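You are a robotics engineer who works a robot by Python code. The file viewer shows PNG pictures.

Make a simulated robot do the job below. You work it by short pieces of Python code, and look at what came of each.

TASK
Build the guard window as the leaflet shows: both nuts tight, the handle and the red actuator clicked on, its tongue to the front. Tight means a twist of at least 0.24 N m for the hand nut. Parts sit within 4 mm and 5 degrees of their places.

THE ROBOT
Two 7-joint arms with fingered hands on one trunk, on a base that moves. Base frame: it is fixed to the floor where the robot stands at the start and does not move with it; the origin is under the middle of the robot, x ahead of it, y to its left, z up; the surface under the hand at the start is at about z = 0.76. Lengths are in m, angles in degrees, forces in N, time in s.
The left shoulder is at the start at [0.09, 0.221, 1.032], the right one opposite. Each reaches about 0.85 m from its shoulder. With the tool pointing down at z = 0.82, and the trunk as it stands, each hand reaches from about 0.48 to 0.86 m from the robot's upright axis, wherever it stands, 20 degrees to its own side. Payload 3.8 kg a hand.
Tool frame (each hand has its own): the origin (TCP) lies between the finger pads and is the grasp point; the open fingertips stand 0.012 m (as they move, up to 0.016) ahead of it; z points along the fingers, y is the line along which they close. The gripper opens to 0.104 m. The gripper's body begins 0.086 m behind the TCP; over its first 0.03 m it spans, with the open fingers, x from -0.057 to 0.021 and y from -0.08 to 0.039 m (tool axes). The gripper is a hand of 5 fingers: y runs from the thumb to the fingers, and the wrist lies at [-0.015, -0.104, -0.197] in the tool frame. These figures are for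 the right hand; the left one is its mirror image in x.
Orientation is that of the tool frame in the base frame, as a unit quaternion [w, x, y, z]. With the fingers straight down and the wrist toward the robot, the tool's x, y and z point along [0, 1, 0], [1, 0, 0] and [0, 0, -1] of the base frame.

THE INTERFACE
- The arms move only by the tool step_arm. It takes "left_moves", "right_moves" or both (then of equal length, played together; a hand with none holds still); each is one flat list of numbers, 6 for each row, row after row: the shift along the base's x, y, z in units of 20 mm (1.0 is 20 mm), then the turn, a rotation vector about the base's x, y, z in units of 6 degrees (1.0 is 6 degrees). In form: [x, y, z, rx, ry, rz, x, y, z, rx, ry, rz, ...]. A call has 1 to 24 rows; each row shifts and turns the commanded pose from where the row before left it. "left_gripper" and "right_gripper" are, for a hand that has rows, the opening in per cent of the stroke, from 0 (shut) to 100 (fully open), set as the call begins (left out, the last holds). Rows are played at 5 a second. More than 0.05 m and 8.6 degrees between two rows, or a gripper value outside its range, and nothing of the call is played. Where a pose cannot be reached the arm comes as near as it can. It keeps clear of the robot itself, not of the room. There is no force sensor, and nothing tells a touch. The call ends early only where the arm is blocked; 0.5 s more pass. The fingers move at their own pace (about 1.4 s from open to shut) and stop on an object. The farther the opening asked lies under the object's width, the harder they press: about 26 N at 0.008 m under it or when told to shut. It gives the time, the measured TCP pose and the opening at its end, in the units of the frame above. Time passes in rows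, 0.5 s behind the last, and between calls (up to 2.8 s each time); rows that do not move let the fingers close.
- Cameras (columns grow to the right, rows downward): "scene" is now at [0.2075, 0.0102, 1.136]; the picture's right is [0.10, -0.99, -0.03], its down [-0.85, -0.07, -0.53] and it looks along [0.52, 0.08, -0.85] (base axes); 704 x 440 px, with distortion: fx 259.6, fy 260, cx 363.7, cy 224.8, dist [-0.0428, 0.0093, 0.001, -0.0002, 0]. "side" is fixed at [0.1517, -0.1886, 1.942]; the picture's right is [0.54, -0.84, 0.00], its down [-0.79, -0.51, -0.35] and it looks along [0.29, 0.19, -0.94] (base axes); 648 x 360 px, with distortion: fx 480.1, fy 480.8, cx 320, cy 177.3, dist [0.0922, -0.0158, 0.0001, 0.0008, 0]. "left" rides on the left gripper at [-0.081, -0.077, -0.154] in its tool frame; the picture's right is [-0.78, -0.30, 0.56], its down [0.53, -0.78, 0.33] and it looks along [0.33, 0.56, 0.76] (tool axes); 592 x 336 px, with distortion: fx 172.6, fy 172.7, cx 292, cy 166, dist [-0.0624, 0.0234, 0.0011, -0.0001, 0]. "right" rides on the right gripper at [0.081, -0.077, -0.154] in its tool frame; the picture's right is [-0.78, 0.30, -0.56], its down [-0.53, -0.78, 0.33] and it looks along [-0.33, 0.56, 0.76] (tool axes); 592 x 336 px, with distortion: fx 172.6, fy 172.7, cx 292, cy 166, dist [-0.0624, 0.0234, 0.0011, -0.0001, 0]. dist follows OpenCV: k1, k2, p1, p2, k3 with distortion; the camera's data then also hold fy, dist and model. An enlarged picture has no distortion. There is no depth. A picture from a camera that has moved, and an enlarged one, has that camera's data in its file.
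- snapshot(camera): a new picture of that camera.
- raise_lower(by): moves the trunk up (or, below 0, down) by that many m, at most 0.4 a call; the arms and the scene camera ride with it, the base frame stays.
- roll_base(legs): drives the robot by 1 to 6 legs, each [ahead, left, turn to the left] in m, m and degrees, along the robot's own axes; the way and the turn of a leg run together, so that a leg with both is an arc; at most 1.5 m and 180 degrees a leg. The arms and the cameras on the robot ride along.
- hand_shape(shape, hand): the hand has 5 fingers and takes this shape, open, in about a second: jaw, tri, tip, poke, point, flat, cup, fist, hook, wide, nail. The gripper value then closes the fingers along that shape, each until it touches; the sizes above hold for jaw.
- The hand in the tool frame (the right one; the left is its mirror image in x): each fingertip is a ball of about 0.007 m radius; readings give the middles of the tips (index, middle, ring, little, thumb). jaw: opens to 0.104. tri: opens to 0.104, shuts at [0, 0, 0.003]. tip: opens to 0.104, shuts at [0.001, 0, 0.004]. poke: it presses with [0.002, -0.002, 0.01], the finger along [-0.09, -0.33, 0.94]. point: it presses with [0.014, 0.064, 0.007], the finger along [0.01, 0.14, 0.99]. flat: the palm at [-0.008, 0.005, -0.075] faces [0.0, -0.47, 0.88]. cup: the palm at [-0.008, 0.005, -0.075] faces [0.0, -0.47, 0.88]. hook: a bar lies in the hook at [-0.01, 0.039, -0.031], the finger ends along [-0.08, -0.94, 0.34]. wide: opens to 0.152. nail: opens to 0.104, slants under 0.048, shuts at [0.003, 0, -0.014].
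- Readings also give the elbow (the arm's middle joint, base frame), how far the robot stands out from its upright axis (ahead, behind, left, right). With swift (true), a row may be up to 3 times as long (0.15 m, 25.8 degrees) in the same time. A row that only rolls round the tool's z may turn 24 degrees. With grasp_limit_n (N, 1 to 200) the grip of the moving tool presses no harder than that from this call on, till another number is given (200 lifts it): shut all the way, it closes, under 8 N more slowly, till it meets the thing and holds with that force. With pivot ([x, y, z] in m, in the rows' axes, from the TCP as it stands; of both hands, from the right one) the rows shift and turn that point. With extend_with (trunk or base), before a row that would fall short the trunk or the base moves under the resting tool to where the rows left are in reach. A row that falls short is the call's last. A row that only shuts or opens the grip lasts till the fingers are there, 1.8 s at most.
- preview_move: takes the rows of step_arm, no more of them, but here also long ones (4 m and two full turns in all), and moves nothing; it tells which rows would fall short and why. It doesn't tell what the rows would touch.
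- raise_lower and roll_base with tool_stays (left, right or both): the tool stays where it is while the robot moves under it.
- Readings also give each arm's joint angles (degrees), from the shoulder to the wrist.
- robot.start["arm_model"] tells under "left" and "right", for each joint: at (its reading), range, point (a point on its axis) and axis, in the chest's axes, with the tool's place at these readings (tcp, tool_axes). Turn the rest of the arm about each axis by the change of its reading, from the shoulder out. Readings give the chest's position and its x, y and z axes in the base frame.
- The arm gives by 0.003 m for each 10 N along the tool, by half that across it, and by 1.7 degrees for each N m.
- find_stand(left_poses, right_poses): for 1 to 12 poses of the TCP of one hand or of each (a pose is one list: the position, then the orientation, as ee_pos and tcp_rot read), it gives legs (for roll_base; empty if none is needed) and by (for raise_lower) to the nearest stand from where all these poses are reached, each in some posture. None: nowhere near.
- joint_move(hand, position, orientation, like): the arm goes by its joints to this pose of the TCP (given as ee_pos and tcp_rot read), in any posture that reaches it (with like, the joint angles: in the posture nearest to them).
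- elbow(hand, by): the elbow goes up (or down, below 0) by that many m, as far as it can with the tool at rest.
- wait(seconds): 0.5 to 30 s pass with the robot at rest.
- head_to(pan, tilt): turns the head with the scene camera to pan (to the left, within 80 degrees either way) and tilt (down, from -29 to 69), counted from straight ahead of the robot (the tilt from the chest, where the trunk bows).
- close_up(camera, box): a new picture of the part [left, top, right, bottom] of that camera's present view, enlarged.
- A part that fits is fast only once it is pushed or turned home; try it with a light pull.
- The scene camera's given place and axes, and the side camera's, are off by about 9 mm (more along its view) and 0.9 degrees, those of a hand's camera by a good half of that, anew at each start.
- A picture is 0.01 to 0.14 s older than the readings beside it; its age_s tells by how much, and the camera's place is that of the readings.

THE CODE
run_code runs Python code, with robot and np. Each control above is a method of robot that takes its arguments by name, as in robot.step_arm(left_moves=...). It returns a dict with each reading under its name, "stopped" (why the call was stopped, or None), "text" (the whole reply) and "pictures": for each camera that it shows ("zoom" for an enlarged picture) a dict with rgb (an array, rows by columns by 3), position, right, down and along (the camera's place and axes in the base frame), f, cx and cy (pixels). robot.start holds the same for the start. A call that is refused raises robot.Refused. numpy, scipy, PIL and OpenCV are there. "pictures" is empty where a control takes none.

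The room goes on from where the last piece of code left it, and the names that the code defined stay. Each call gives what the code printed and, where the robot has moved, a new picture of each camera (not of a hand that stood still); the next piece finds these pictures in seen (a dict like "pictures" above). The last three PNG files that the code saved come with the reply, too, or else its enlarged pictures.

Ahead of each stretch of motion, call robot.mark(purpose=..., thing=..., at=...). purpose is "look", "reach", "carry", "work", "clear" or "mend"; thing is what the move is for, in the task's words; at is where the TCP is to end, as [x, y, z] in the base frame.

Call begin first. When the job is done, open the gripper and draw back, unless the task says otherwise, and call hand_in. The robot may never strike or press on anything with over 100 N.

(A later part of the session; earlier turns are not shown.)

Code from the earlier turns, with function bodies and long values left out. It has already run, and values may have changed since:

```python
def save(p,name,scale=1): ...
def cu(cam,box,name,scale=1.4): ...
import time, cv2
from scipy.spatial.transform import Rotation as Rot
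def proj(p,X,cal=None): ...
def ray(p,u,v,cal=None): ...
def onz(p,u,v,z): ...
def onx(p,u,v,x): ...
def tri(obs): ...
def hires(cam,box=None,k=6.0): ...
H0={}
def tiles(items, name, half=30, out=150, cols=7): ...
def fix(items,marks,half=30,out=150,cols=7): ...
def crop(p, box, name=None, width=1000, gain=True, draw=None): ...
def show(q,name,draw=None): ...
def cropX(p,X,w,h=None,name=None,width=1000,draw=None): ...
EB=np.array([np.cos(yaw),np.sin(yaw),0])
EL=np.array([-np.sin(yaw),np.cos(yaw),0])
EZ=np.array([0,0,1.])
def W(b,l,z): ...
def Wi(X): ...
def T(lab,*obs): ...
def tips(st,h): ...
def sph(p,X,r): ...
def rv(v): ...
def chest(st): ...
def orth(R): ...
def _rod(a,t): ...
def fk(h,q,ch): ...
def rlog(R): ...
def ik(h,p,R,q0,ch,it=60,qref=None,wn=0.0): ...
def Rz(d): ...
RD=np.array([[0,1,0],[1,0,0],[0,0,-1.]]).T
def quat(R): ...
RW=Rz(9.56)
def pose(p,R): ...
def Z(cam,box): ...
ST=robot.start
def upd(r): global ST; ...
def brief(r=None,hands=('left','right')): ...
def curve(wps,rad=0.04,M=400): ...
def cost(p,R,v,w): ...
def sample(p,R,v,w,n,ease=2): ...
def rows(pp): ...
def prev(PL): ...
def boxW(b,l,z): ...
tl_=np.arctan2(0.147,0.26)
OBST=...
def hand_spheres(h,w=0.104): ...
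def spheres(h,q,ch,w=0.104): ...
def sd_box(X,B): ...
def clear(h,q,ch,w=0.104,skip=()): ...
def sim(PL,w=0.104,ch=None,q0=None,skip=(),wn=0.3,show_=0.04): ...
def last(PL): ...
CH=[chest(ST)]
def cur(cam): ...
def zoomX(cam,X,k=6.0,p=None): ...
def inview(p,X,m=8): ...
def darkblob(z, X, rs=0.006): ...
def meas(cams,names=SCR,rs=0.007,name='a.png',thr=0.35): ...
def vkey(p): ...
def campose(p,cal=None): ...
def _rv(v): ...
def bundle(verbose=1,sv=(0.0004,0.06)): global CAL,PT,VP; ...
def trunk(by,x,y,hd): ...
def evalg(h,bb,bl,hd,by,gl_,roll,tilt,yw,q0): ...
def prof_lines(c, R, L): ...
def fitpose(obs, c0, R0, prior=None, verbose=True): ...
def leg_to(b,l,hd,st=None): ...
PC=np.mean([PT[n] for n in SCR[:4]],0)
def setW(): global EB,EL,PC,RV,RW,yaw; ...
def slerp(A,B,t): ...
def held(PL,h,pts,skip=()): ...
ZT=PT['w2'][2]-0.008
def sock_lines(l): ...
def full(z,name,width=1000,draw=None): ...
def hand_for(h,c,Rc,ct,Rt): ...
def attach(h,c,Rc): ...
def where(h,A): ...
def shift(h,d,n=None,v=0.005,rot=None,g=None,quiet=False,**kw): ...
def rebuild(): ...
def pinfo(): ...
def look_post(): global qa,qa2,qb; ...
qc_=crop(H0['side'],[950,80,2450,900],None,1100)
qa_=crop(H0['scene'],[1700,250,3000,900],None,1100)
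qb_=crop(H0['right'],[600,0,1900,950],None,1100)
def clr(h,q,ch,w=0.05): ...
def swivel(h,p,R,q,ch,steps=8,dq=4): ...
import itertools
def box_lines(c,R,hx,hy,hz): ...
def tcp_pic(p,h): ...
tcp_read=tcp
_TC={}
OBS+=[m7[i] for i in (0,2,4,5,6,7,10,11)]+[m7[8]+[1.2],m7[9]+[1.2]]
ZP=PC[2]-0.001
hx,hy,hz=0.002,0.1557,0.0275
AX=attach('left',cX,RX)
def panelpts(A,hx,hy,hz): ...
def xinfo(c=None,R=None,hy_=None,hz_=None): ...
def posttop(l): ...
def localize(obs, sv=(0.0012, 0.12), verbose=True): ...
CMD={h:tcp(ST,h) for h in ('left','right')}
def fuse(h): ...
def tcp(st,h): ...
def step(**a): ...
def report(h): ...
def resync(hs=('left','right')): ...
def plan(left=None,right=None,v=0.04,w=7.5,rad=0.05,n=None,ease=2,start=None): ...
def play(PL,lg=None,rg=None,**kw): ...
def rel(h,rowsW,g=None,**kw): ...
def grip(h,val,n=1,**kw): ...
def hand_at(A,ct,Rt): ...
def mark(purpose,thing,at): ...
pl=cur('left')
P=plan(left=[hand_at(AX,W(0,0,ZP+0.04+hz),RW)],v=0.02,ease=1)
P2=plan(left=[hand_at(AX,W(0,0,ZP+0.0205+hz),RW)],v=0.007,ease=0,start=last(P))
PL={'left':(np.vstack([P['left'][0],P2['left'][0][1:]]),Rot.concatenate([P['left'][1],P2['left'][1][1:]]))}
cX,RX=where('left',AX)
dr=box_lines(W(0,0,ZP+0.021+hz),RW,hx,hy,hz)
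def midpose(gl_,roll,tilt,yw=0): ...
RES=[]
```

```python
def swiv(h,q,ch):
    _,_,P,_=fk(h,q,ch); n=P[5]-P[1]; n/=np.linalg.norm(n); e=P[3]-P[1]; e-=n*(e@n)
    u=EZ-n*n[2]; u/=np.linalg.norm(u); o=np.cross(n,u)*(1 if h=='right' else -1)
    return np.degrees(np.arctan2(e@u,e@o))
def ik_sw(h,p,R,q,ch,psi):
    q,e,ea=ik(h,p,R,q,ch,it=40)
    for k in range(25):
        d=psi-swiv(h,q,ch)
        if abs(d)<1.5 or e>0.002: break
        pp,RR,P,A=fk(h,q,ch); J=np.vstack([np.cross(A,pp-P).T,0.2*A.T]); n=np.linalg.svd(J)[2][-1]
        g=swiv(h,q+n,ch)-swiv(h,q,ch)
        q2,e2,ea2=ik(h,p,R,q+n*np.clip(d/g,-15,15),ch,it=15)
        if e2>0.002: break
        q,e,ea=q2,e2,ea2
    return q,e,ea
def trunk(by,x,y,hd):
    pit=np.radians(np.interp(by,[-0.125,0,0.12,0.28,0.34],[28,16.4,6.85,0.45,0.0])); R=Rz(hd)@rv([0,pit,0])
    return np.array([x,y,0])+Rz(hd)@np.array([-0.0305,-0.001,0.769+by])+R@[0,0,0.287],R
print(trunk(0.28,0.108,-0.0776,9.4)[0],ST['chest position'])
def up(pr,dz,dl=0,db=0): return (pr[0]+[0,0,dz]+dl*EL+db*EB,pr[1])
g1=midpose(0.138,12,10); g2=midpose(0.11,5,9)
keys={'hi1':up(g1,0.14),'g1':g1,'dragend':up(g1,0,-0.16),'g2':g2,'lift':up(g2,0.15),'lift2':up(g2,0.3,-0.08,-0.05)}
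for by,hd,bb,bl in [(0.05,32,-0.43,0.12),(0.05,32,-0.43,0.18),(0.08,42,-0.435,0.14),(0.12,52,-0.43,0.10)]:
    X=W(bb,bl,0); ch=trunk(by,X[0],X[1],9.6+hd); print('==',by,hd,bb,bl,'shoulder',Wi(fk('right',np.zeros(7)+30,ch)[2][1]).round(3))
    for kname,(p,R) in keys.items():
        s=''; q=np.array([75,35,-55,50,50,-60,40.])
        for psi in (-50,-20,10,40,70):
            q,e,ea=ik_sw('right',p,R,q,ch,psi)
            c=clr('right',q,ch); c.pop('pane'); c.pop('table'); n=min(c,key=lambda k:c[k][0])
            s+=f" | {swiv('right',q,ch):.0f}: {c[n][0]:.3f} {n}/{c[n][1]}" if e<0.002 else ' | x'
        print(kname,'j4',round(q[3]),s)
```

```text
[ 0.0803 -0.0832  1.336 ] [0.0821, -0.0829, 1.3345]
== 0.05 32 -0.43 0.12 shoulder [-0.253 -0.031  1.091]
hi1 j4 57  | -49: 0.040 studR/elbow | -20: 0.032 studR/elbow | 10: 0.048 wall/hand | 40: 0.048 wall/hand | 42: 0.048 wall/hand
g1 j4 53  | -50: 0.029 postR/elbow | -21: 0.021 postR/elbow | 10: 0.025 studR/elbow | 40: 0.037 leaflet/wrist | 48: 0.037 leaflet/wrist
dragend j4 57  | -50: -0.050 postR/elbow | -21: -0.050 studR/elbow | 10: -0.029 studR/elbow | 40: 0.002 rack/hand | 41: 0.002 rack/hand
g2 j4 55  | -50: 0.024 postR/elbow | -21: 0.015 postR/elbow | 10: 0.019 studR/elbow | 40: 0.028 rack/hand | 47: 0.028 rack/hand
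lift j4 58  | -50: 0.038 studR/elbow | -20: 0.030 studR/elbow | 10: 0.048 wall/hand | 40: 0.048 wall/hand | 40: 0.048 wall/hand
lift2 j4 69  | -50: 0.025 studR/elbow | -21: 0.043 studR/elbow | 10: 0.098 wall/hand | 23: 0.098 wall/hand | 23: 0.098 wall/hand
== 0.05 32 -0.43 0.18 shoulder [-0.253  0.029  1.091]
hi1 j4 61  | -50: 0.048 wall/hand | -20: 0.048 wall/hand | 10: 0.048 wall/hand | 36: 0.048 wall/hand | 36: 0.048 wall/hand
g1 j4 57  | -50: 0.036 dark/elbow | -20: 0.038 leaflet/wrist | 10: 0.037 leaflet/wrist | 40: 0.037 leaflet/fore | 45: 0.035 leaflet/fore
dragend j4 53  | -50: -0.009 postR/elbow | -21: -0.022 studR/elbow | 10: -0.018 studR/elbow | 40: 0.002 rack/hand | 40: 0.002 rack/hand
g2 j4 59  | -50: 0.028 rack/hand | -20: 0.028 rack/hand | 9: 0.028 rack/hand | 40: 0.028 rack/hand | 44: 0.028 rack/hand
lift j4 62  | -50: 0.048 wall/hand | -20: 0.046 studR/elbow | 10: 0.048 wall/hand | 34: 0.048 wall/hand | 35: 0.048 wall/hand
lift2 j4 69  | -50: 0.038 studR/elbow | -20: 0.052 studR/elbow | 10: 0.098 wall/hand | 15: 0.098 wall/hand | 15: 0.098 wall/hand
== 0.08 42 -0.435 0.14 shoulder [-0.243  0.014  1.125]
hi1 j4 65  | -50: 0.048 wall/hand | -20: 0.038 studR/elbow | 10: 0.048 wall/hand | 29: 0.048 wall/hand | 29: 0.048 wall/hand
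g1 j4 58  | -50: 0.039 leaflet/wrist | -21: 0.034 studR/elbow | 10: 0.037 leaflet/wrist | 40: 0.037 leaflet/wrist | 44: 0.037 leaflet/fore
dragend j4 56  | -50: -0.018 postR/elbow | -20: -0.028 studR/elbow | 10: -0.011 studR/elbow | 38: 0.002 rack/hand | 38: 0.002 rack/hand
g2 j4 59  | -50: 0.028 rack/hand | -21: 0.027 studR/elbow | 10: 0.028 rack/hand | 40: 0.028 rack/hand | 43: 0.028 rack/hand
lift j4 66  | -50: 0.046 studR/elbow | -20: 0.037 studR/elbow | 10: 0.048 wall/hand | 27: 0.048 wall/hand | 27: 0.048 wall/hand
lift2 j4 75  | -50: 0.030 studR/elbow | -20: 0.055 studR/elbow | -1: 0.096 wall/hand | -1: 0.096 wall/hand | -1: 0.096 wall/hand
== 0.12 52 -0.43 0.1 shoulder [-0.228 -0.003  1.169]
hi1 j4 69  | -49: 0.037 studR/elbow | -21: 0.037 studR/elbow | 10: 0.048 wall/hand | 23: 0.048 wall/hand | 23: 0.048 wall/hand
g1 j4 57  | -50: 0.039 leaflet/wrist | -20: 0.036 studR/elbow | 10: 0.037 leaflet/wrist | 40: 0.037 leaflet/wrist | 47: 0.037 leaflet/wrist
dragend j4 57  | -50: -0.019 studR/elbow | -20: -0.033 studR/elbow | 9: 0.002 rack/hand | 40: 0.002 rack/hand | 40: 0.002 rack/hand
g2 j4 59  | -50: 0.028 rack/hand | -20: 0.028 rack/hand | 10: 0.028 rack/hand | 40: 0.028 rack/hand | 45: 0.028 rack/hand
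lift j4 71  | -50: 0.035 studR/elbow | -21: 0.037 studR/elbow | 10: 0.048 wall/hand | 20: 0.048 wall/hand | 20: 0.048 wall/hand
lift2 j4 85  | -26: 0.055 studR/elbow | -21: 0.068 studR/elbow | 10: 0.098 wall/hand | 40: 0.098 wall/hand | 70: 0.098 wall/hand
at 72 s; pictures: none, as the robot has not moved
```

```python
OBST['rack']=boxW((0.235,0.335),(-0.135,0.075),(ZT,0.767)); OBST['rackL']=boxW((0.24,0.316),(0.045,0.07),(ZT,0.793)); OBST['rackR']=boxW((0.24,0.316),(-0.13,-0.105),(ZT,0.793)); OB2=dict(OBST)
print(Wi(onz(H0['side'],(950+510*1500/1100),(80+325*1500/1100),0.791)),Wi(onz(H0['side'],(950+480*1500/1100),(80+314*1500/1100),0.791)))
SM=(-0.44,0.19,32)
def stand_T(s): X=W(s[0],s[1],0); return X,Rz(9.6+s[2])
def cur_T(): x,y,h=ST['robot x, y, heading']; return np.array([x,y,0]),Rz(h)
def before(pr,s):
    (a,Ra),(b,Rb)=cur_T(),stand_T(s); D=Ra@Rb.T; return a+D@(pr[0]-b),D@pr[1]
def after(pr,s):
    (a,Ra),(b,Rb)=cur_T(),stand_T(s); D=Rb@Ra.T; return b+D@(pr[0]-a),D@pr[1]
preR=(W(0.30,0.04,1.13),g1[1]); tR=before(preR,SM); print(Wi(tR[0]))
a,Ra=cur_T(); tL=(a+Ra@[0.42,0.30,1.17],Ra@RD); print(Wi(tL[0]),Wi(after(tL,SM)[0]))
pl_,Rl=CMD['left']; resync(['right']); pr_,Rr=CMD['right']
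P1=plan(left=[(pl_+[0,0,0.06],Rl),(W(0,0.03,1.08),RW@RD),tL],right=[(W(0.08,-0.38,1.11),slerp(Rr,tR[1],0.45)),tR],rad=0.06); q1=sim(P1,0.04,wn=0); prev(P1)
for t in np.linspace(0,1,6):
    s=(-0.38+(SM[0]+0.38)*t+0.019*4*t*(1-t),-0.07+(SM[1]+0.07)*t,32*t); print(Wi(after(tR,s)[0]).round(3),Wi(after(tL,s)[0]).round(3))
```

```text
[0.3069 0.0592 0.791 ] [0.3067 0.0794 0.791 ]
[ 0.1639 -0.5906  1.13  ]
[0.0386 0.2293 1.17  ] [-0.2429  0.667   1.17  ]
left n 14 ikerr 0.0 qend [  20.   30.    9.  130.   33. -110.   13.] margin [ 61.  43. 107.   7. 131.   5. 128.] {'base': (np.float64(0.018), 'hand', 0), 'dark': (np.float64(0.013), 'hand', 0)}
right n 14 ikerr 0.0 qend [ 47.  59. -20.  70.  56. -80.  30.] margin [ 48.  40. 126.  33.  55.  35. 135.] {}
14 rows; every row is in reach
left fingertips at the last pose, as now bent (base frame): [[0.478, 0.283, 1.166], [0.473, 0.3, 1.167], [0.469, 0.316, 1.171], [0.467, 0.33, 1.183], [0.464, 0.287, 1.169]]
right fingertips at the last pose, as now bent (base frame): [[0.769, -0.508, 1.12], [0.762, -0.523, 1.117], [0.756, -0.538, 1.117], [0.754, -0.556, 1.125], [0.699, -0.485, 1.133]]
[ 0.168 -0.589  1.13 ] [0.04 0.23 1.17]
[ 0.223 -0.473  1.13 ] [0.004 0.327 1.17 ]
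[ 0.264 -0.351  1.13 ] [-0.043  0.42   1.17 ]
[ 0.291 -0.224  1.13 ] [-0.1    0.508  1.17 ]
[ 0.303 -0.094  1.13 ] [-0.167  0.59   1.17 ]
[0.3  0.04 1.13] [-0.243  0.667  1.17 ]
at 72 s; pictures: scene, side
```

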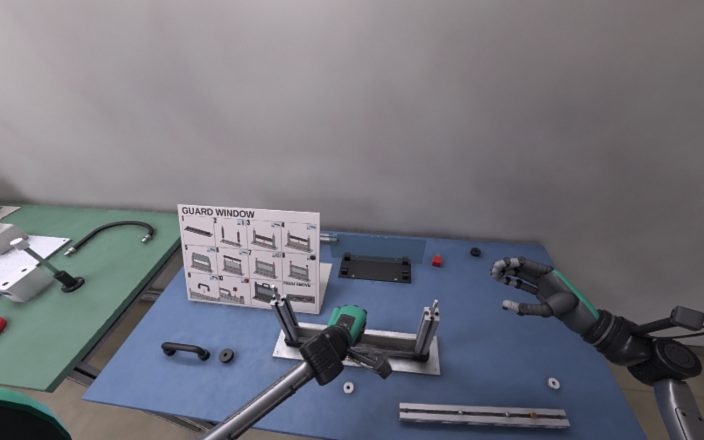

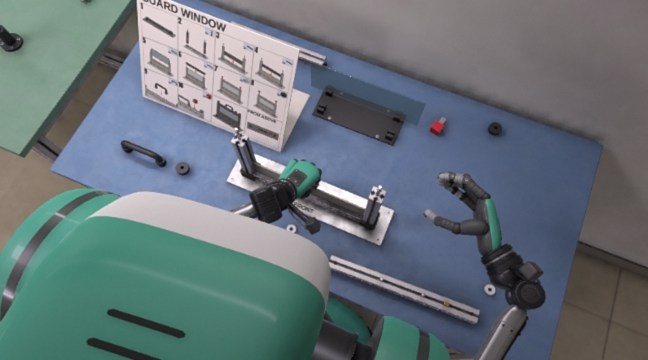

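```python
mark('clear','dark panel',tL[0])
r=rel('left',[[0,0,-1]],g=35)
r=play(P1,rg=50)
dr=box_lines(W(0,0,ZP+0.021+hz),RW,hx,hy,hz)
qb=full(Z('scene',[270,290,450,380]),'b.png',1100,dr)
```

```text
left t 72.3 TCP W [  0.1  -5.9 834.4] meas-cmd mm [-0.4  0.2  1.1] deg [0.11 0.16 0.04] w 0.0009 q [-5, 24, -40, 107, -15, -50, 44] elbW [-0.373  0.252  1.06 ] chest z 1.3345
left t 75.9 TCP W [  39.8  231.2 1170.8] meas-cmd mm [1.3 1.8 1.8] deg [0.29 0.18 0.02] w 0.0369 q [17, 45, 5, 129, 45, -102, 24] elbW [-0.283  0.358  1.15 ] chest z 1.334
right t 75.9 TCP W [ 163.6 -591.6 1129. ] meas-cmd mm [-0.2 -1.1 -1. ] deg [ 0.04 -0.13 -0.09] w 0.0513 q [46, 58, -18, 71, 55, -80, 30] elbW [-0.233 -0.533  1.24 ] chest z 1.334
at 76 s; pictures: scene, right, left, side, b.png
```

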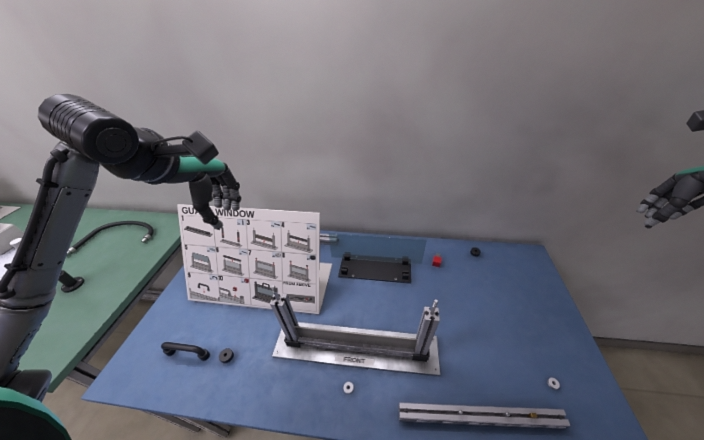

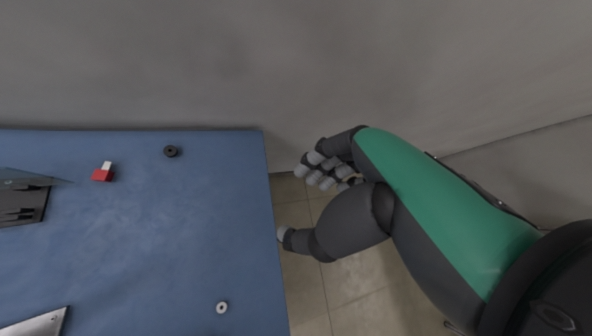

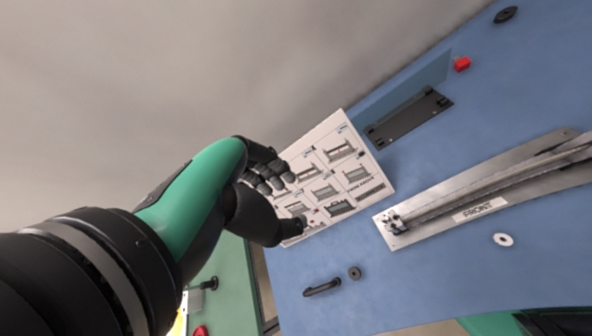

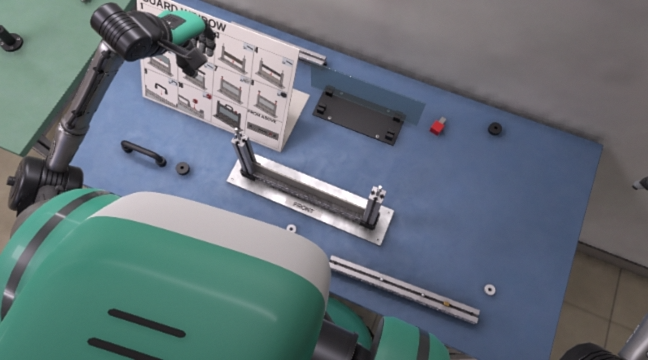

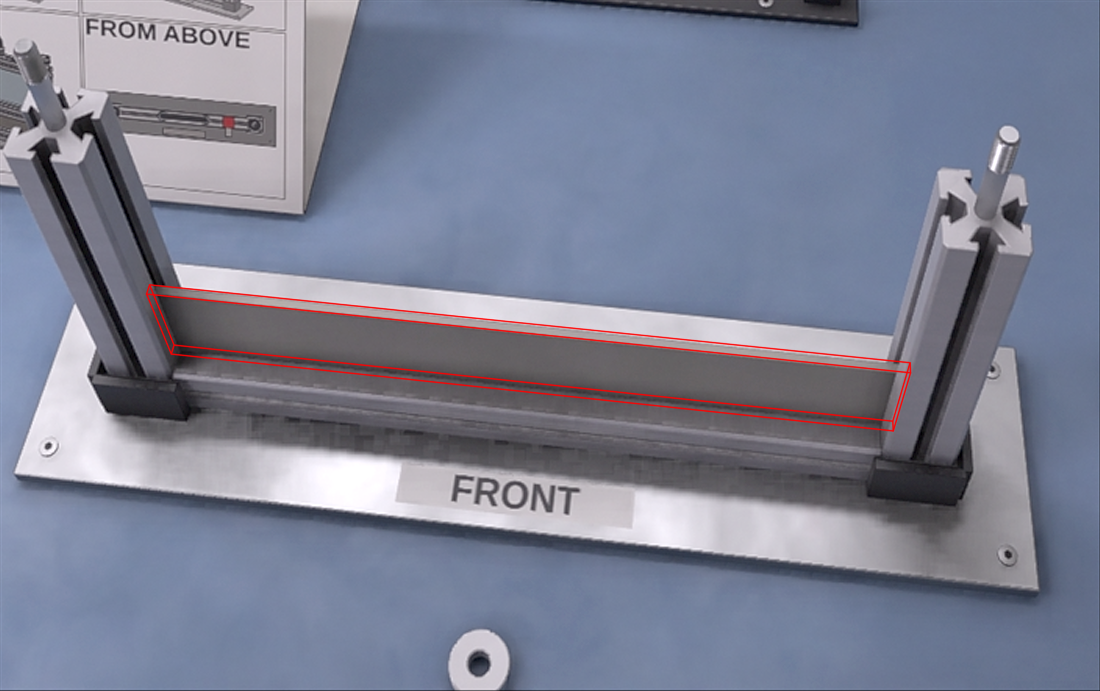

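```python
mark('reach','middle rail',g1[0])
lg=leg_to(*SM); print(lg)
r=upd(robot.roll_base(legs=[lg])); brief(); print(Wi(np.r_[ST['robot x, y, heading'][:2],0]))
r=upd(robot.head_to(pan=-40,tilt=42)); resync(); report('right'); print(swiv('right',np.array(ST['right_joint angles']),chest(ST)))
```

```text
[0.01594079976363305, 0.26876481035450805, 32.2]
t 80.7 stopped stopped in leg 1: the robot was blocked (the scanner: something stands in the base's way); the commanded pose is now the measured one base [0.0927, 0.0023, 19.8] chest [0.0662, -0.0068, 1.3346] pitch 0.5
left [0.3868, 0.4276, 1.1708] [-0.003, 0.577, 0.817, 0.0] w 0.0369 q [17.4, 44.9, 5.3, 129.4, 45.0, -102.0, 23.6] elb [0.0428, 0.4415, 1.147]
right [0.7804, -0.3045, 1.1291] [-0.132, 0.78, 0.612, 0.026] w 0.0513 q [45.5, 58.2, -18.4, 70.8, 54.7, -80.3, 29.6] elb [0.3883, -0.3839, 1.2402]
[-0.3842  0.012   0.    ]
right t 82.2 TCP W [ 242.  -404.9 1129.2] meas-cmd mm [0. 0. 0.] deg [0. 0. 0.] w 0.0513 q [46, 58, -18, 71, 55, -80, 30] elbW [-0.157 -0.418  1.24 ] chest z 1.3346
-37.54094998013362
at 82 s; pictures: scene, right, left, side
```

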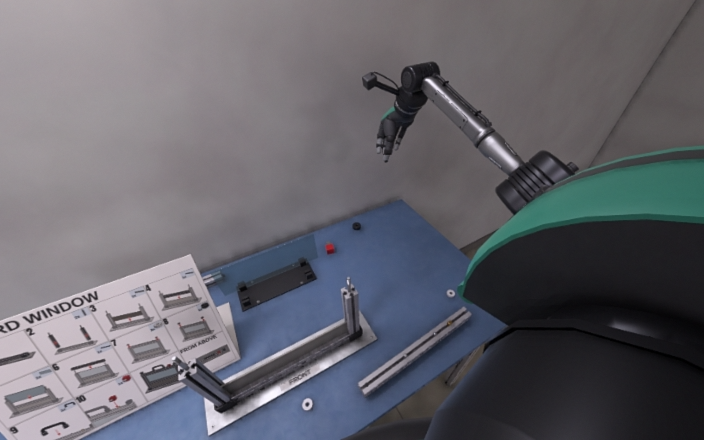

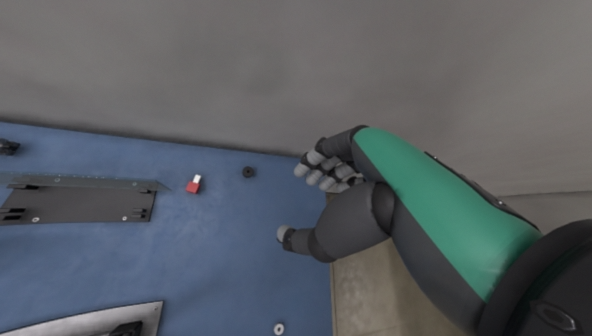

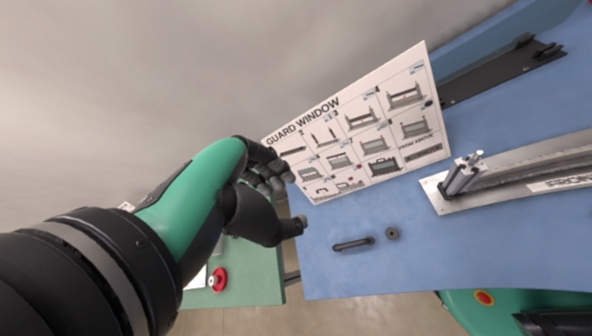

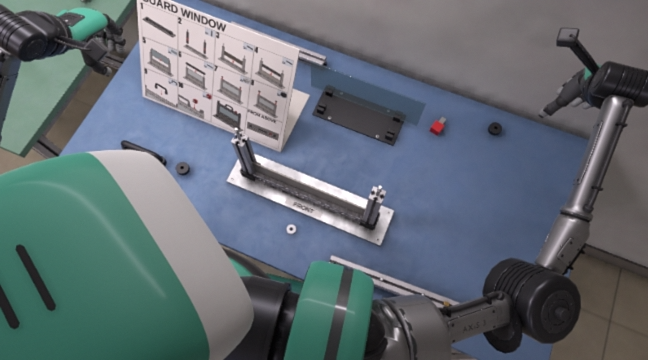

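```python
SM=(-0.443,0.19,32)
l1=leg_to(-0.44,0.08,11); X=W(-0.44,0.08,0); l2=leg_to(*SM,st={'robot x, y, heading':[X[0],X[1],20.6]}); print(l1,l2)
r=upd(robot.roll_base(legs=[l1,l2])); brief(); print(Wi(np.r_[ST['robot x, y, heading'][:2],0]))
resync(); report('right'); print(swiv('right',np.array(ST['right_joint angles']),chest(ST)))
```

```text
[-0.04235889884064563, 0.07708052709877851, 0.8000000000000007] [0.03775690826475534, 0.10401868950403449, 21.0]
t 84.8 stopped None base [0.007, 0.168, 41.7] chest [-0.0124, 0.1474, 1.3348] pitch 0.4
left [0.121, 0.6701, 1.1717] [-0.004, 0.412, 0.911, -0.001] w 0.0369 q [17.4, 44.9, 5.3, 129.4, 45.0, -102.0, 23.6] elb [-0.2047, 0.5554, 1.1457]
right [0.7596, 0.1406, 1.1277] [-0.136, 0.648, 0.749, 0.002] w 0.0513 q [45.5, 58.2, -18.4, 70.8, 54.7, -80.4, 29.6] elb [0.4223, -0.0824, 1.2404]
[-0.4411  0.1897  0.    ]
right t 84.8 TCP W [ 296.5   35.3 1128.2] meas-cmd mm [0. 0. 0.] deg [0. 0. 0.] w 0.0513 q [46, 58, -18, 71, 55, -80, 30] elbW [-0.073 -0.126  1.24 ] chest z 1.3348
-37.66422123808481
at 85 s; pictures: scene, right, left, side
```

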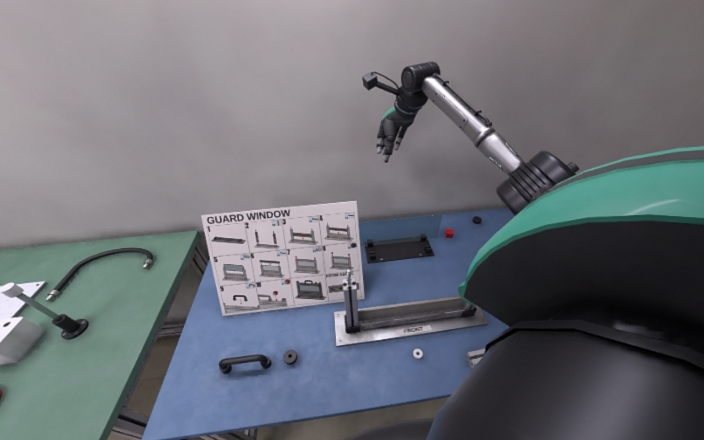

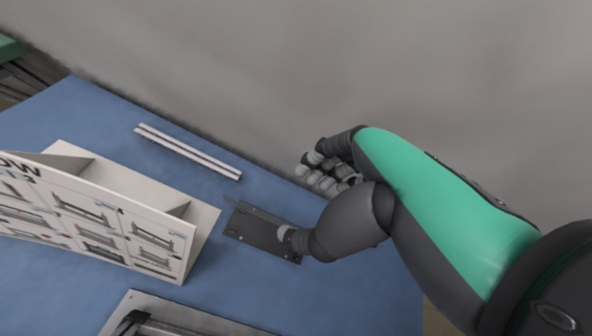

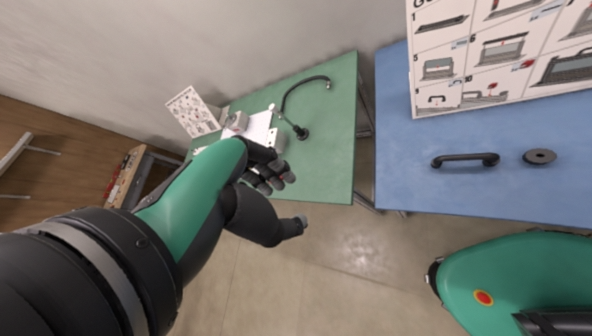

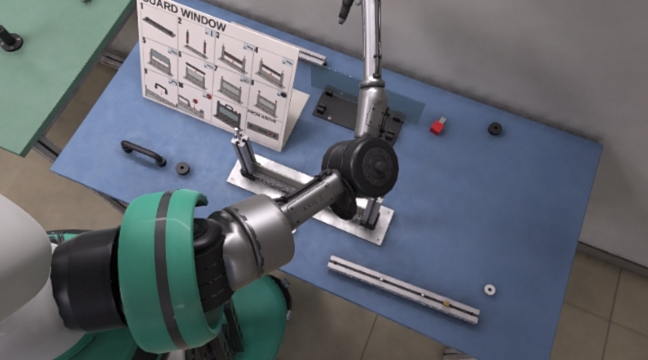

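```python
m9=meas(['right','scene'],rs=0.006,name='c.png')
Hr=hires('right',[120,105,270,215]); qa=full(Hr,'a.png',1200)
qb=full(Z('right',[0,120,260,300]),'b.png',1000)
```

```text
0 right pBL 1.21 [2.9 1.4] | 1 right rFL 1.1 [2.1 1.1] | 2 right rFR 1.03 [2.6 1.2] | 3 right rBL 0.4 [2.  1.5] | 4 scene pFL 1.24 [0.3 0.2] | 5 scene pBL 1.21 [ 0.5 -0.2] | 6 scene pFR 1.14 [0.6 0.1] | 7 scene rFL 0.81 [ 0.6 -0.2] | 8 scene rFR 0.81 [ 0.6 -0.3] |
at 85 s; pictures: c.png, a.png, b.png
```

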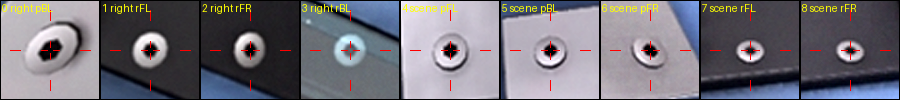

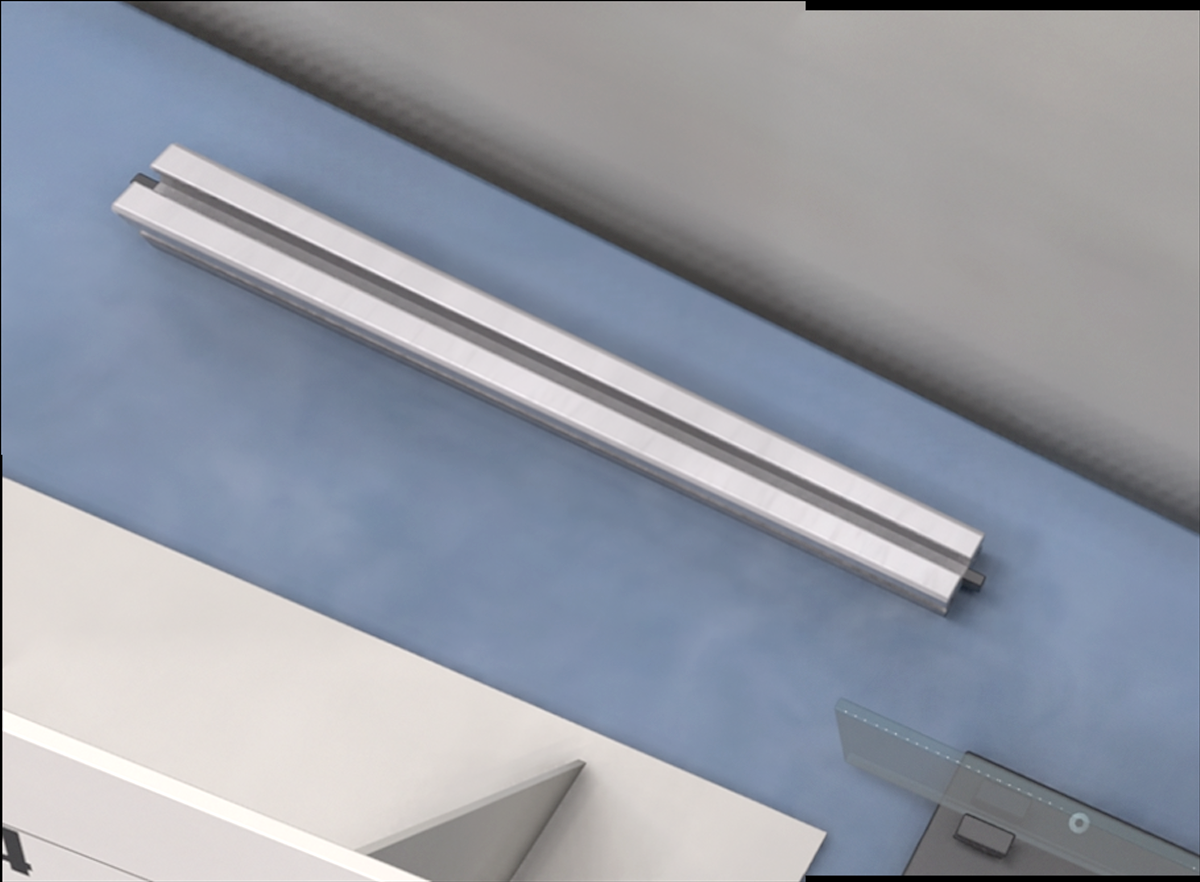

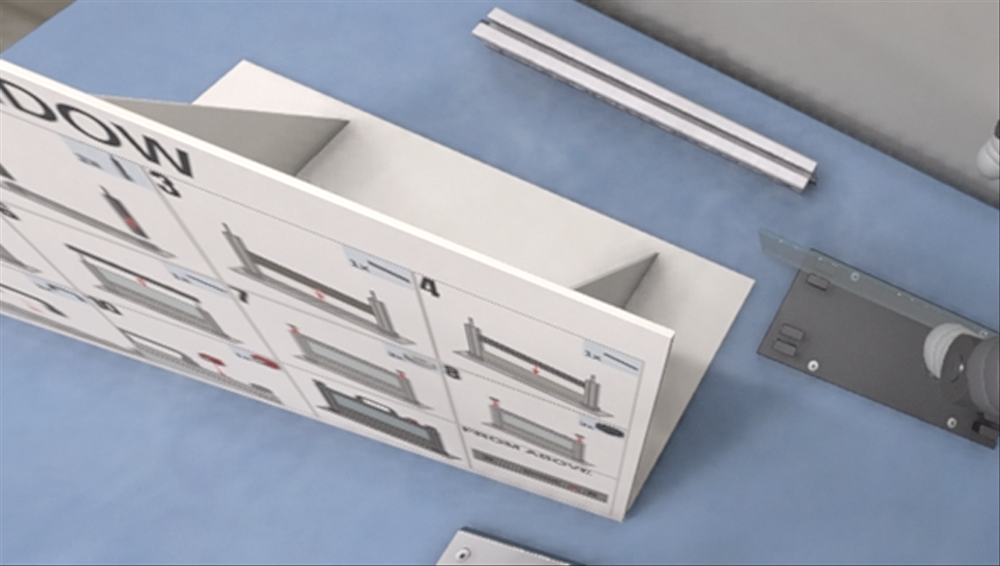

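```python
OBS+=m9[:3]+m9[4:]; 
def bundle2(v=0): bundle(v,sv=(0.0008,0.08)); setW()
bundle2(1); ZP=PC[2]-0.001; ZT=PT['w2'][2]-0.008; print(ZT,ZP)
L=[Wi(onz(qa,u,v,ZT+0.03)) for u,v in [(151,165),(133,183),(973,559),(962,575)]]; print(np.array(L)*1000)
print('tongue',[(Wi(onz(qa,u,v,ZT+0.021))*1000).round(1) for u,v in [(138,173),(130,181),(986,577),(980,586)]])
print('pane top L',T('p',(qa,837,707),(qa_,103,125),(qb_,290,135)))
print('leaflet',T('l',(qb,675,334),(qc_,354,158)))
mL=(L[0]+L[1])/2; mR=(L[2]+L[3])/2; print(mL,mR,np.linalg.norm(mL-mR))
r=upd(robot.hand_shape(shape='tri',hand='right')); print(r['right_fingertips'],r['right_gripper_width'])
r=upd(robot.raise_lower(by=-0.225,tool_stays='right')); brief(); resync(); report('right'); print(swiv('right',np.array(ST['right_joint angles']),chest(ST)))
```

```text
chi2 49.1 dof 202 maxres 0.8
scene [0.6 3.4 1.1] [ 0.26 -0.5   0.48]
side [ 0.9 -4.1  1.5] [ 0.37 -0.09 -0.08]
left [ 1.3 -2.1 -3.5] [-0.2   0.14  0.17]
right [-3.9 -0.  18.7] [ 0.   -0.4   0.04]
pBR [ 0.5447 -0.1394  0.7696] [1.5 0.7 0.8]
pFL [0.4023 0.2482 0.7696] [1.4 0.7 0.8]
rFL [0.6918 0.1318 0.7674] [1.6 0.7 0.8]
plate [0.4735 0.0544 0.7696] 0.40592187769240545 9.571830859264097
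0.7596643707644528 0.7685719677183764
[[381.2686 419.6649 789.6644]
 [373.0957 419.7328 789.6644]
 [380.4083 119.6458 789.6644]
 [373.1588 120.3283 789.6644]]
tongue [array([379.1, 426.9, 780.7]), array([375.4, 427. , 780.7]), array([378.5, 112.9, 780.7]), array([374.4, 113.2, 780.7])]
p [0.7498 0.2288 0.8811] W [301.4794 126.0109 881.0794] [0.12, 0.13, 0.24]
pane top L [0.7498 0.2288 0.8811]
l [0.6828 0.2118 1.0233] W [ 232.6024  120.347  1023.3091] [0.8, 0.8]
leaflet [0.6828 0.2118 1.0233]
[0.3772 0.4197 0.7897] [0.3768 0.12   0.7897] 0.29971208862157184
[[0.0093, 0.058, 0.0036], [-0.0084, 0.0593, 0.004], [-0.0248, -0.008, -0.0503], [-0.037, -0.0081, -0.0564], [-0.0001, -0.0589, 0.0018]] 0.1013
t 89.7 stopped None base [0.007, 0.168, 41.6] chest [0.026, 0.1859, 1.1049] pitch 11.4
left [0.1203, 0.672, 0.9468] [-0.003, 0.412, 0.911, 0.0] w 0.0369 q [17.8, 49.8, 16.6, 139.8, 52.8, -103.5, 28.1] elb [-0.2047, 0.5816, 0.9186]
right [0.7571, 0.1394, 1.1323] [-0.134, 0.648, 0.75, 0.003] w 0.0984 q [92.2, 56.6, -21.6, 67.0, 49.3, -110.6, 24.8] elb [0.4886, -0.0177, 1.0973]
right t 89.7 TCP W [ 294.4   36.7 1131.2] meas-cmd mm [0. 0. 0.] deg [0. 0. 0.] w 0.0984 q [92, 57, -22, 67, 49, -111, 25] elbW [ 0.003 -0.074  1.097] chest z 1.1049
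-57.27746474848853
at 90 s; pictures: scene, right, left, side
```

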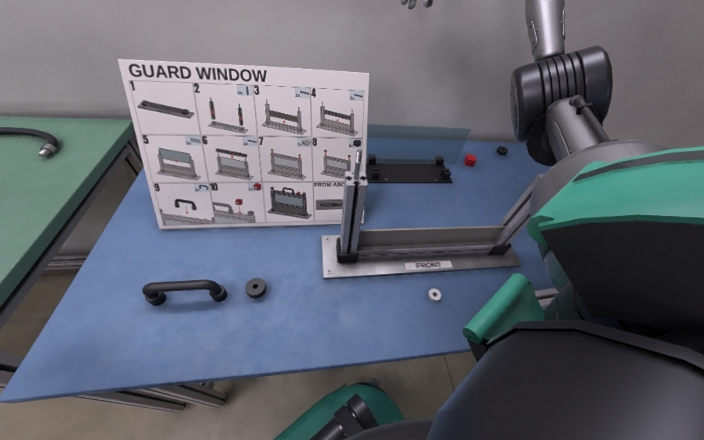

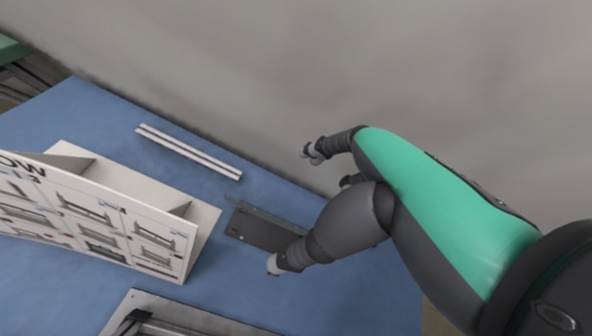

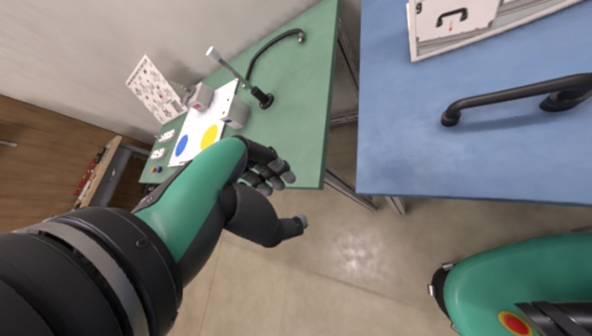

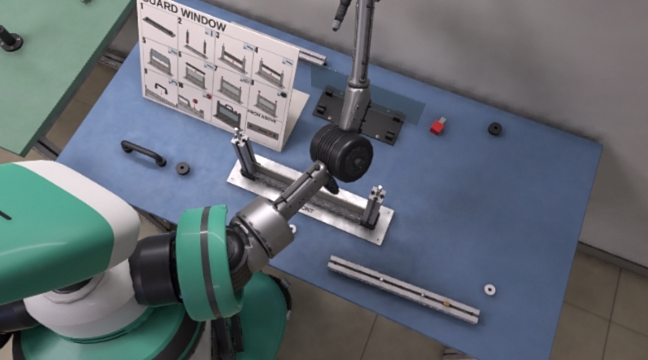

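```python
CH.append(chest(ST)); ch=chest(ST)
def midpose(gl_,roll,tilt,yw=0):
    R=RW@Rz(yw)@rv([0,np.radians(tilt),0])@rv([np.radians(roll),0,0])@RD
    return W(0.377,gl_,ZT+0.015)-R@[0,0,0.0035],R
g1=midpose(0.140,8,9); g2=midpose(0.135,0,9)
keys={'now':CMD['right'],'hi1':up(g1,0.16),'g1':g1,'dragend':up(g1,0,-0.135),'g2':g2,'lift':up(g2,0.15),'lift2':up(g2,0.3,-0.08,-0.05)}
for kname,(p,R) in keys.items():
    s=''; q=np.array(ST['right_joint angles'])
    for psi in (-80,-55,-25,5,35):
        q,e,ea=ik_sw('right',p,R,q,ch,psi)
        c=clr('right',q,ch); cp=c.pop('pane'); c.pop('table'); c.pop('rack'); n=min(c,key=lambda k:c[k][0])
        s+=f" | {swiv('right',q,ch):.0f}: {c[n][0]:.3f} {n}/{c[n][1]}" if e<0.002 else ' | x'
    print(kname,q.round(0),cp,s)
```

```text
now [ 169.   61. -147.   67.  109.  -78.   31.] (0.229, 'hand')  | -69: 0.066 studR/elbow | -55: 0.060 studR/elbow | -25: 0.073 studR/elbow | 5: 0.128 leaflet/hand | 10: 0.128 leaflet/hand
hi1 [ 132.   47. -143.   54.  116.  -52.   34.] (0.062, 'hand')  | -80: 0.036 postL/elbow | -55: 0.048 wall/hand | -25: 0.048 wall/hand | 5: 0.048 wall/hand | 35: 0.048 wall/hand
g1 [ 108.   47. -131.   50.  108.  -39.   36.] (0.01, 'hand')  | -80: 0.008 leaflet/fore | -55: 0.019 leaflet/fore | -25: 0.026 leaflet/fore | 5: 0.027 leaflet/fore | 35: 0.021 leaflet/fore
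dragend [ 110.   60. -134.   49.  119.  -38.   16.] (0.01, 'hand')  | -80: 0.040 rackL/hand | -55: 0.026 postR/elbow | -25: 0.012 studR/elbow | 4: 0.010 studR/elbow | 35: 0.040 rackL/hand
g2 [ 108.   44. -131.   48.  101.  -44.   39.] (0.012, 'hand')  | -80: -0.011 leaflet/fore | -55: 0.001 leaflet/fore | -25: 0.007 leaflet/fore | 5: 0.007 leaflet/fore | 35: 0.000 leaflet/fore
lift [ 129.   44. -140.   53.  108.  -56.   35.] (0.054, 'hand')  | -80: 0.026 postL/elbow | -55: 0.045 leaflet/fore | -25: 0.047 wall/hand | 5: 0.047 wall/hand | 35: 0.047 wall/hand
lift2 [ 157.   54. -147.   64.  106.  -72.   29.] (0.185, 'hand')  | -80: 0.078 studL/elbow | -55: 0.073 studR/elbow | -25: 0.073 studR/elbow | 5: 0.095 leaflet/hand | 22: 0.095 leaflet/hand
at 90 s; pictures: none, as the robot has not moved
```

```python
g1=up(midpose(0.140,11,9),0.0015)
P1=plan(right=[up(g1,0.24,-0.02,-0.005),up(g1,0.13)],v=0.03,rad=0.05); q1=sim(P1,0.052,wn=0); prev(P1)
r=play(P1,rg=48); print(swiv('right',np.array(ST['right_joint angles']),chest(ST)), clr('right',np.array(ST['right_joint angles']),chest(ST)))
P2=plan(right=[g1],v=0.02); q2=sim(P2,0.05,wn=0); print(swiv('right',q2['right'],chest(ST)))
cM=W(0.377,0.2698,ZT+0.015); RM=np.array([EL,-EB,EZ]).T
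qa=full(Z('right',[100,60,400,300]),'a.png',1000,prof_lines(cM,RM,0.2992))
```

```text
right n 11 ikerr 0.0 qend [ 74.  45. -27.  56.  44. -81.  28.] margin [ 78.  68. 120.  52. 115.   4. 144.] {'wall': (np.float64(0.018), 'hand', 11)}
11 rows; every row is in reach
right fingertips at the last pose, as now bent (base frame): [[0.878, 0.275, 0.897], [0.882, 0.258, 0.893], [0.83, 0.222, 0.957], [0.832, 0.21, 0.962], [0.766, 0.247, 0.915]]
right t 92.4 TCP W [378.6 138.7 907.2] meas-cmd mm [ 1.  -0.6 -2.3] deg [-0.26 -0.   -0.31] w 0.0487 q [73, 44, -25, 56, 43, -81, 28] elbW [ 0.012 -0.02   1.017] chest z 1.1049
-47.97900644765379 {'table': (0.157, 'hand'), 'wall': (0.048, 'hand'), 'leaflet': (0.05, 'fore'), 'pane': (0.042, 'hand'), 'rack': (0.145, 'hand'), 'base': (0.148, 'elbow'), 'dark': (0.103, 'elbow'), 'handle': (0.374, 'elbow'), 'toprail': (0.211, 'elbow'), 'postL': (0.102, 'elbow'), 'studL': (0.109, 'elbow'), 'postR': (0.078, 'elbow'), 'studR': (0.074, 'elbow'), 'rackL': (0.13, 'hand'), 'rackR': (0.242, 'hand')}
right n 9 ikerr 0.0 qend [ 62.  41. -25.  51.  43. -66.  27.] margin [ 97.  64. 122.  49. 121.  34. 144.] {'table': (np.float64(-0.001), 'hand', 9), 'wall': (np.float64(0.019), 'hand', 9), 'leaflet': (np.float64(0.023), 'wrist', 6), 'pane': (np.float64(0.009), 'hand', 9)}
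-44.12075013965447
at 92 s; pictures: scene, right, side, a.png
```

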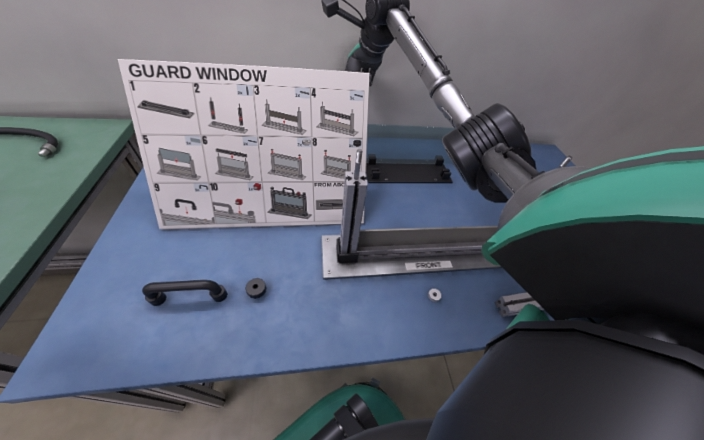

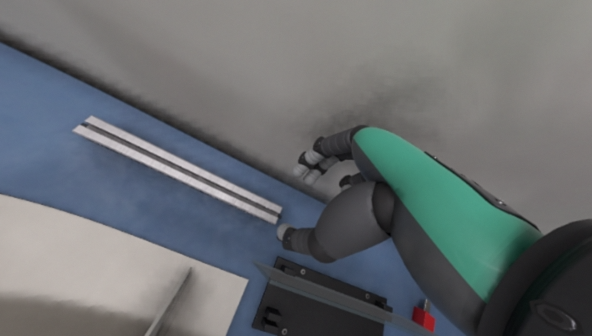

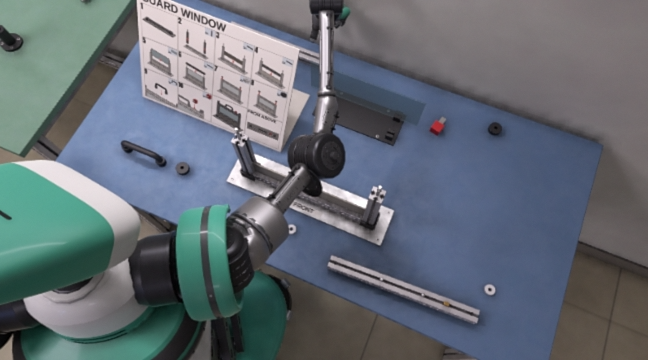

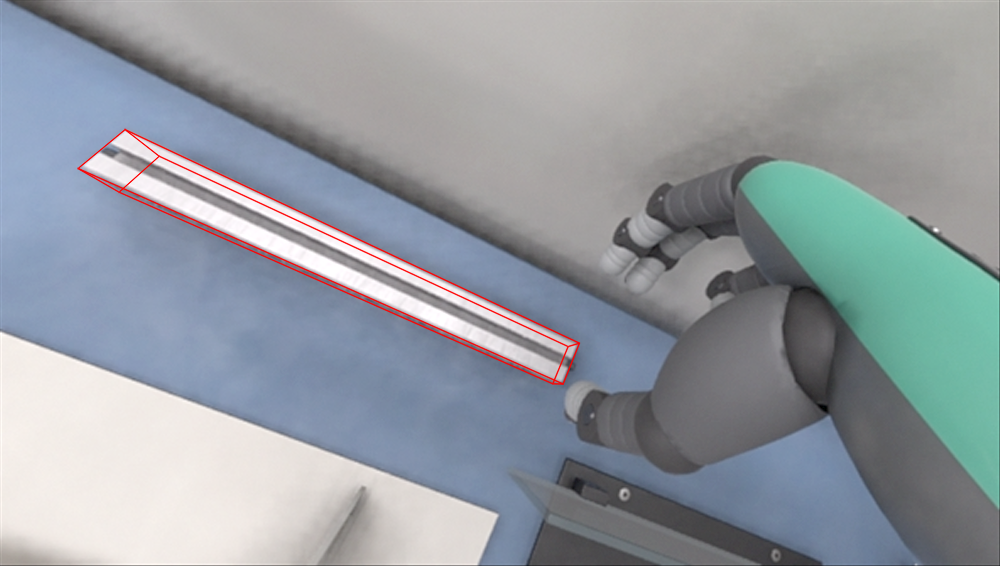

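```python
g1=up(midpose(0.140,11,9),0.003)
r=play(plan(right=[g1],v=0.025)); q=np.array(ST['right_joint angles']); print(swiv('right',q,chest(ST)), {k:v for k,v in clr('right',q,chest(ST)).items() if v[0]<0.06})
print([ (Wi(X)*1000).round(1) for X in tips(ST,'right')])
qa=full(Z('right',[100,60,420,330]),'a.png',1000,prof_lines(cM,RM,0.2992))
```

```text
right t 95.0 TCP W [379.2 140.4 779.8] meas-cmd mm [ 1.7  1.1 -1.3] deg [-0.24  0.03 -0.23] w 0.0487 q [63, 41, -26, 50, 44, -66, 27] elbW [-0.007 -0.013  0.976] chest z 1.1049
-43.01932565351262 {'table': (0.03, 'hand'), 'wall': (0.047, 'hand'), 'leaflet': (0.028, 'fore'), 'pane': (0.011, 'hand')}
[array([410.4, 150.3, 772.9]), array([410.4, 132.3, 769.5]), array([379.2, 105.8, 829. ]), array([379.3,  93.6, 834.4]), array([345.9, 141.6, 782.1])]
at 95 s; pictures: scene, right, side, a.png
```

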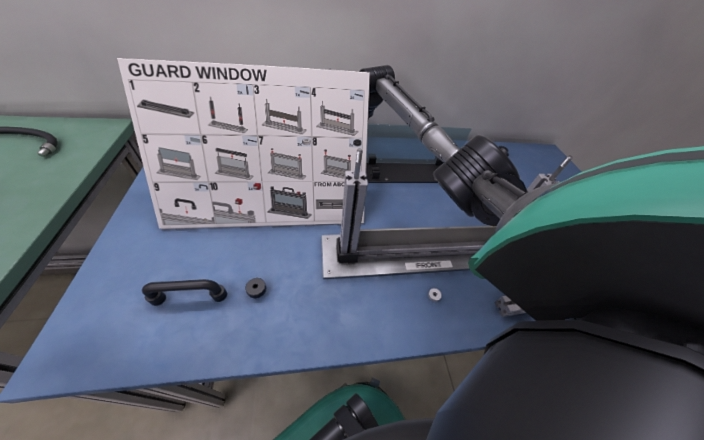

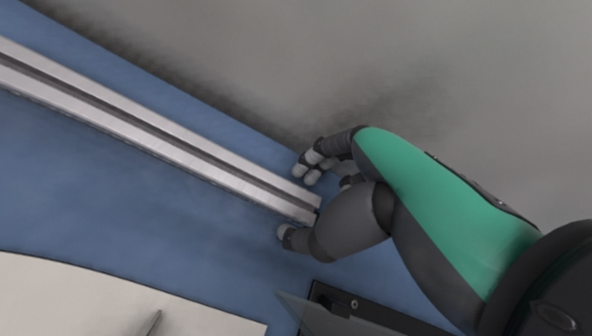

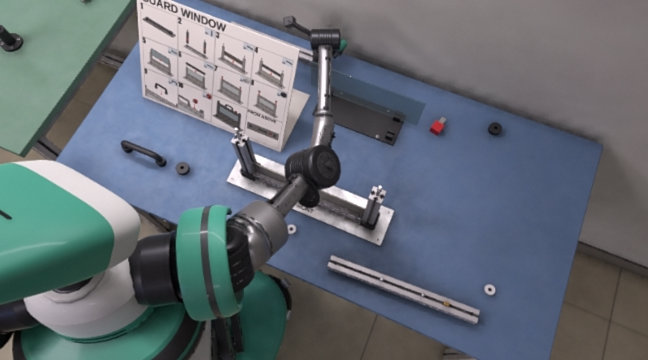

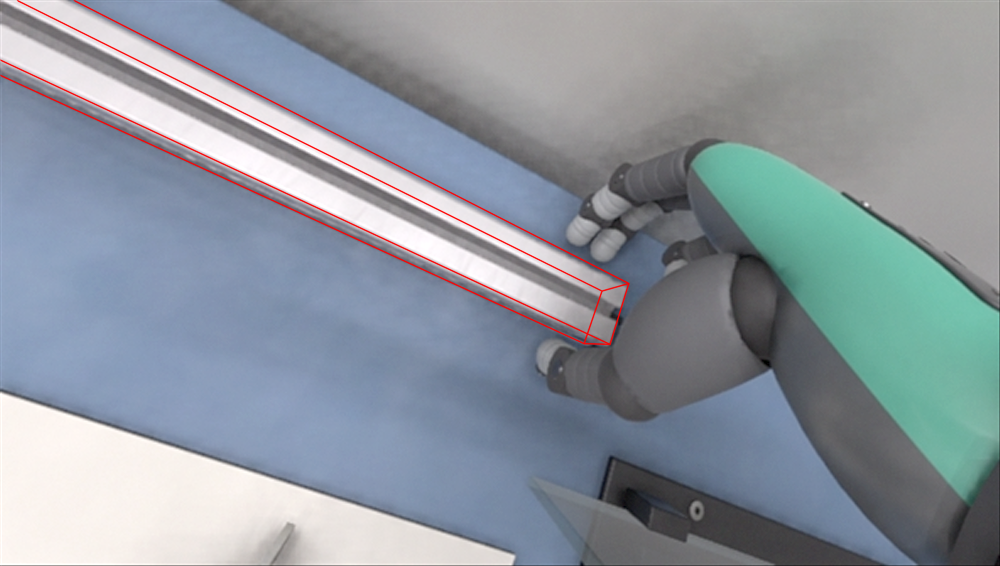

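```python
P2=plan(right=[up(g1,0,-0.15)],v=0.02); q2=sim(P2,0.03,wn=0); print(swiv('right',q2['right'],chest(ST)),Wi(fk('right',q2['right'],chest(ST))[2][3]))
r=grip('right',0,grasp_limit_n=8)
mark('work','middle rail, slid out from behind the leaflet',up(g1,0,-0.15)[0])
r=play(plan(right=[up(g1,0,-0.10)],v=0.018)); q=np.array(ST['right_joint angles']); print(swiv('right',q,chest(ST)), {k:v for k,v in clr('right',q,chest(ST)).items() if v[0]<0.06}); print(ST['right_fingertips'])
qa=full(Z('right',[60,20,420,330]),'a.png',900,prof_lines(cM-0.1*EL,RM,0.2992))
qb=full(Z('side',[270,120,420,230]),'b.png',900)
```

```text
right n 10 ikerr 0.0 qend [ 55.  54. -18.  47.  56. -64.  11.] margin [108.  65. 121.  45. 108.  49. 145.] {'table': (np.float64(0.002), 'hand', 10), 'wall': (np.float64(0.024), 'hand', 10), 'leaflet': (np.float64(0.031), 'fore', 0), 'pane': (np.float64(0.01), 'hand', 10), 'rack': (np.float64(0.016), 'hand', 10), 'postR': (np.float64(0.01), 'elbow', 10), 'studR': (np.float64(0.014), 'elbow', 10), 'rackL': (np.float64(0.03), 'hand', 6)}
-38.24189821219449 [-0.0246 -0.0819  0.9865]
right t 96.8 TCP W [379.  140.5 779.5] meas-cmd mm [ 1.5  1.2 -1.6] deg [-0.25  0.04 -0.24] w 0.0264 q [63, 41, -26, 50, 43, -66, 27] elbW [-0.007 -0.017  0.975] chest z 1.1049
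[[0.0097, 0.0156, 0.0035], [-0.0074, 0.0158, 0.0032], [-0.0253, -0.0064, -0.0578], [-0.0357, -0.0082, -0.0639], [0.0007, -0.0254, 0.0035]]
right t 98.8 TCP W [378.8  39.5 779. ] meas-cmd mm [ 1.3  0.1 -2. ] deg [-0.21 -0.06 -0.23] w 0.0248 q [56, 50, -20, 51, 51, -65, 18] elbW [-0.018 -0.063  0.979] chest z 1.1049
-39.6965758916085 {'table': (0.03, 'hand'), 'wall': (0.048, 'hand'), 'pane': (0.01, 'hand'), 'rack': (0.009, 'hand'), 'postR': (0.022, 'elbow'), 'studR': (0.03, 'elbow'), 'rackL': (0.022, 'hand')}
[[0.0078, 0.0152, 0.0035], [-0.0093, 0.0166, 0.0035], [-0.0246, -0.0033, -0.0648], [-0.0367, -0.0048, -0.0703], [0.0001, -0.0259, 0.0031]]
at 99 s; pictures: scene, right, side, a.png, b.png
```

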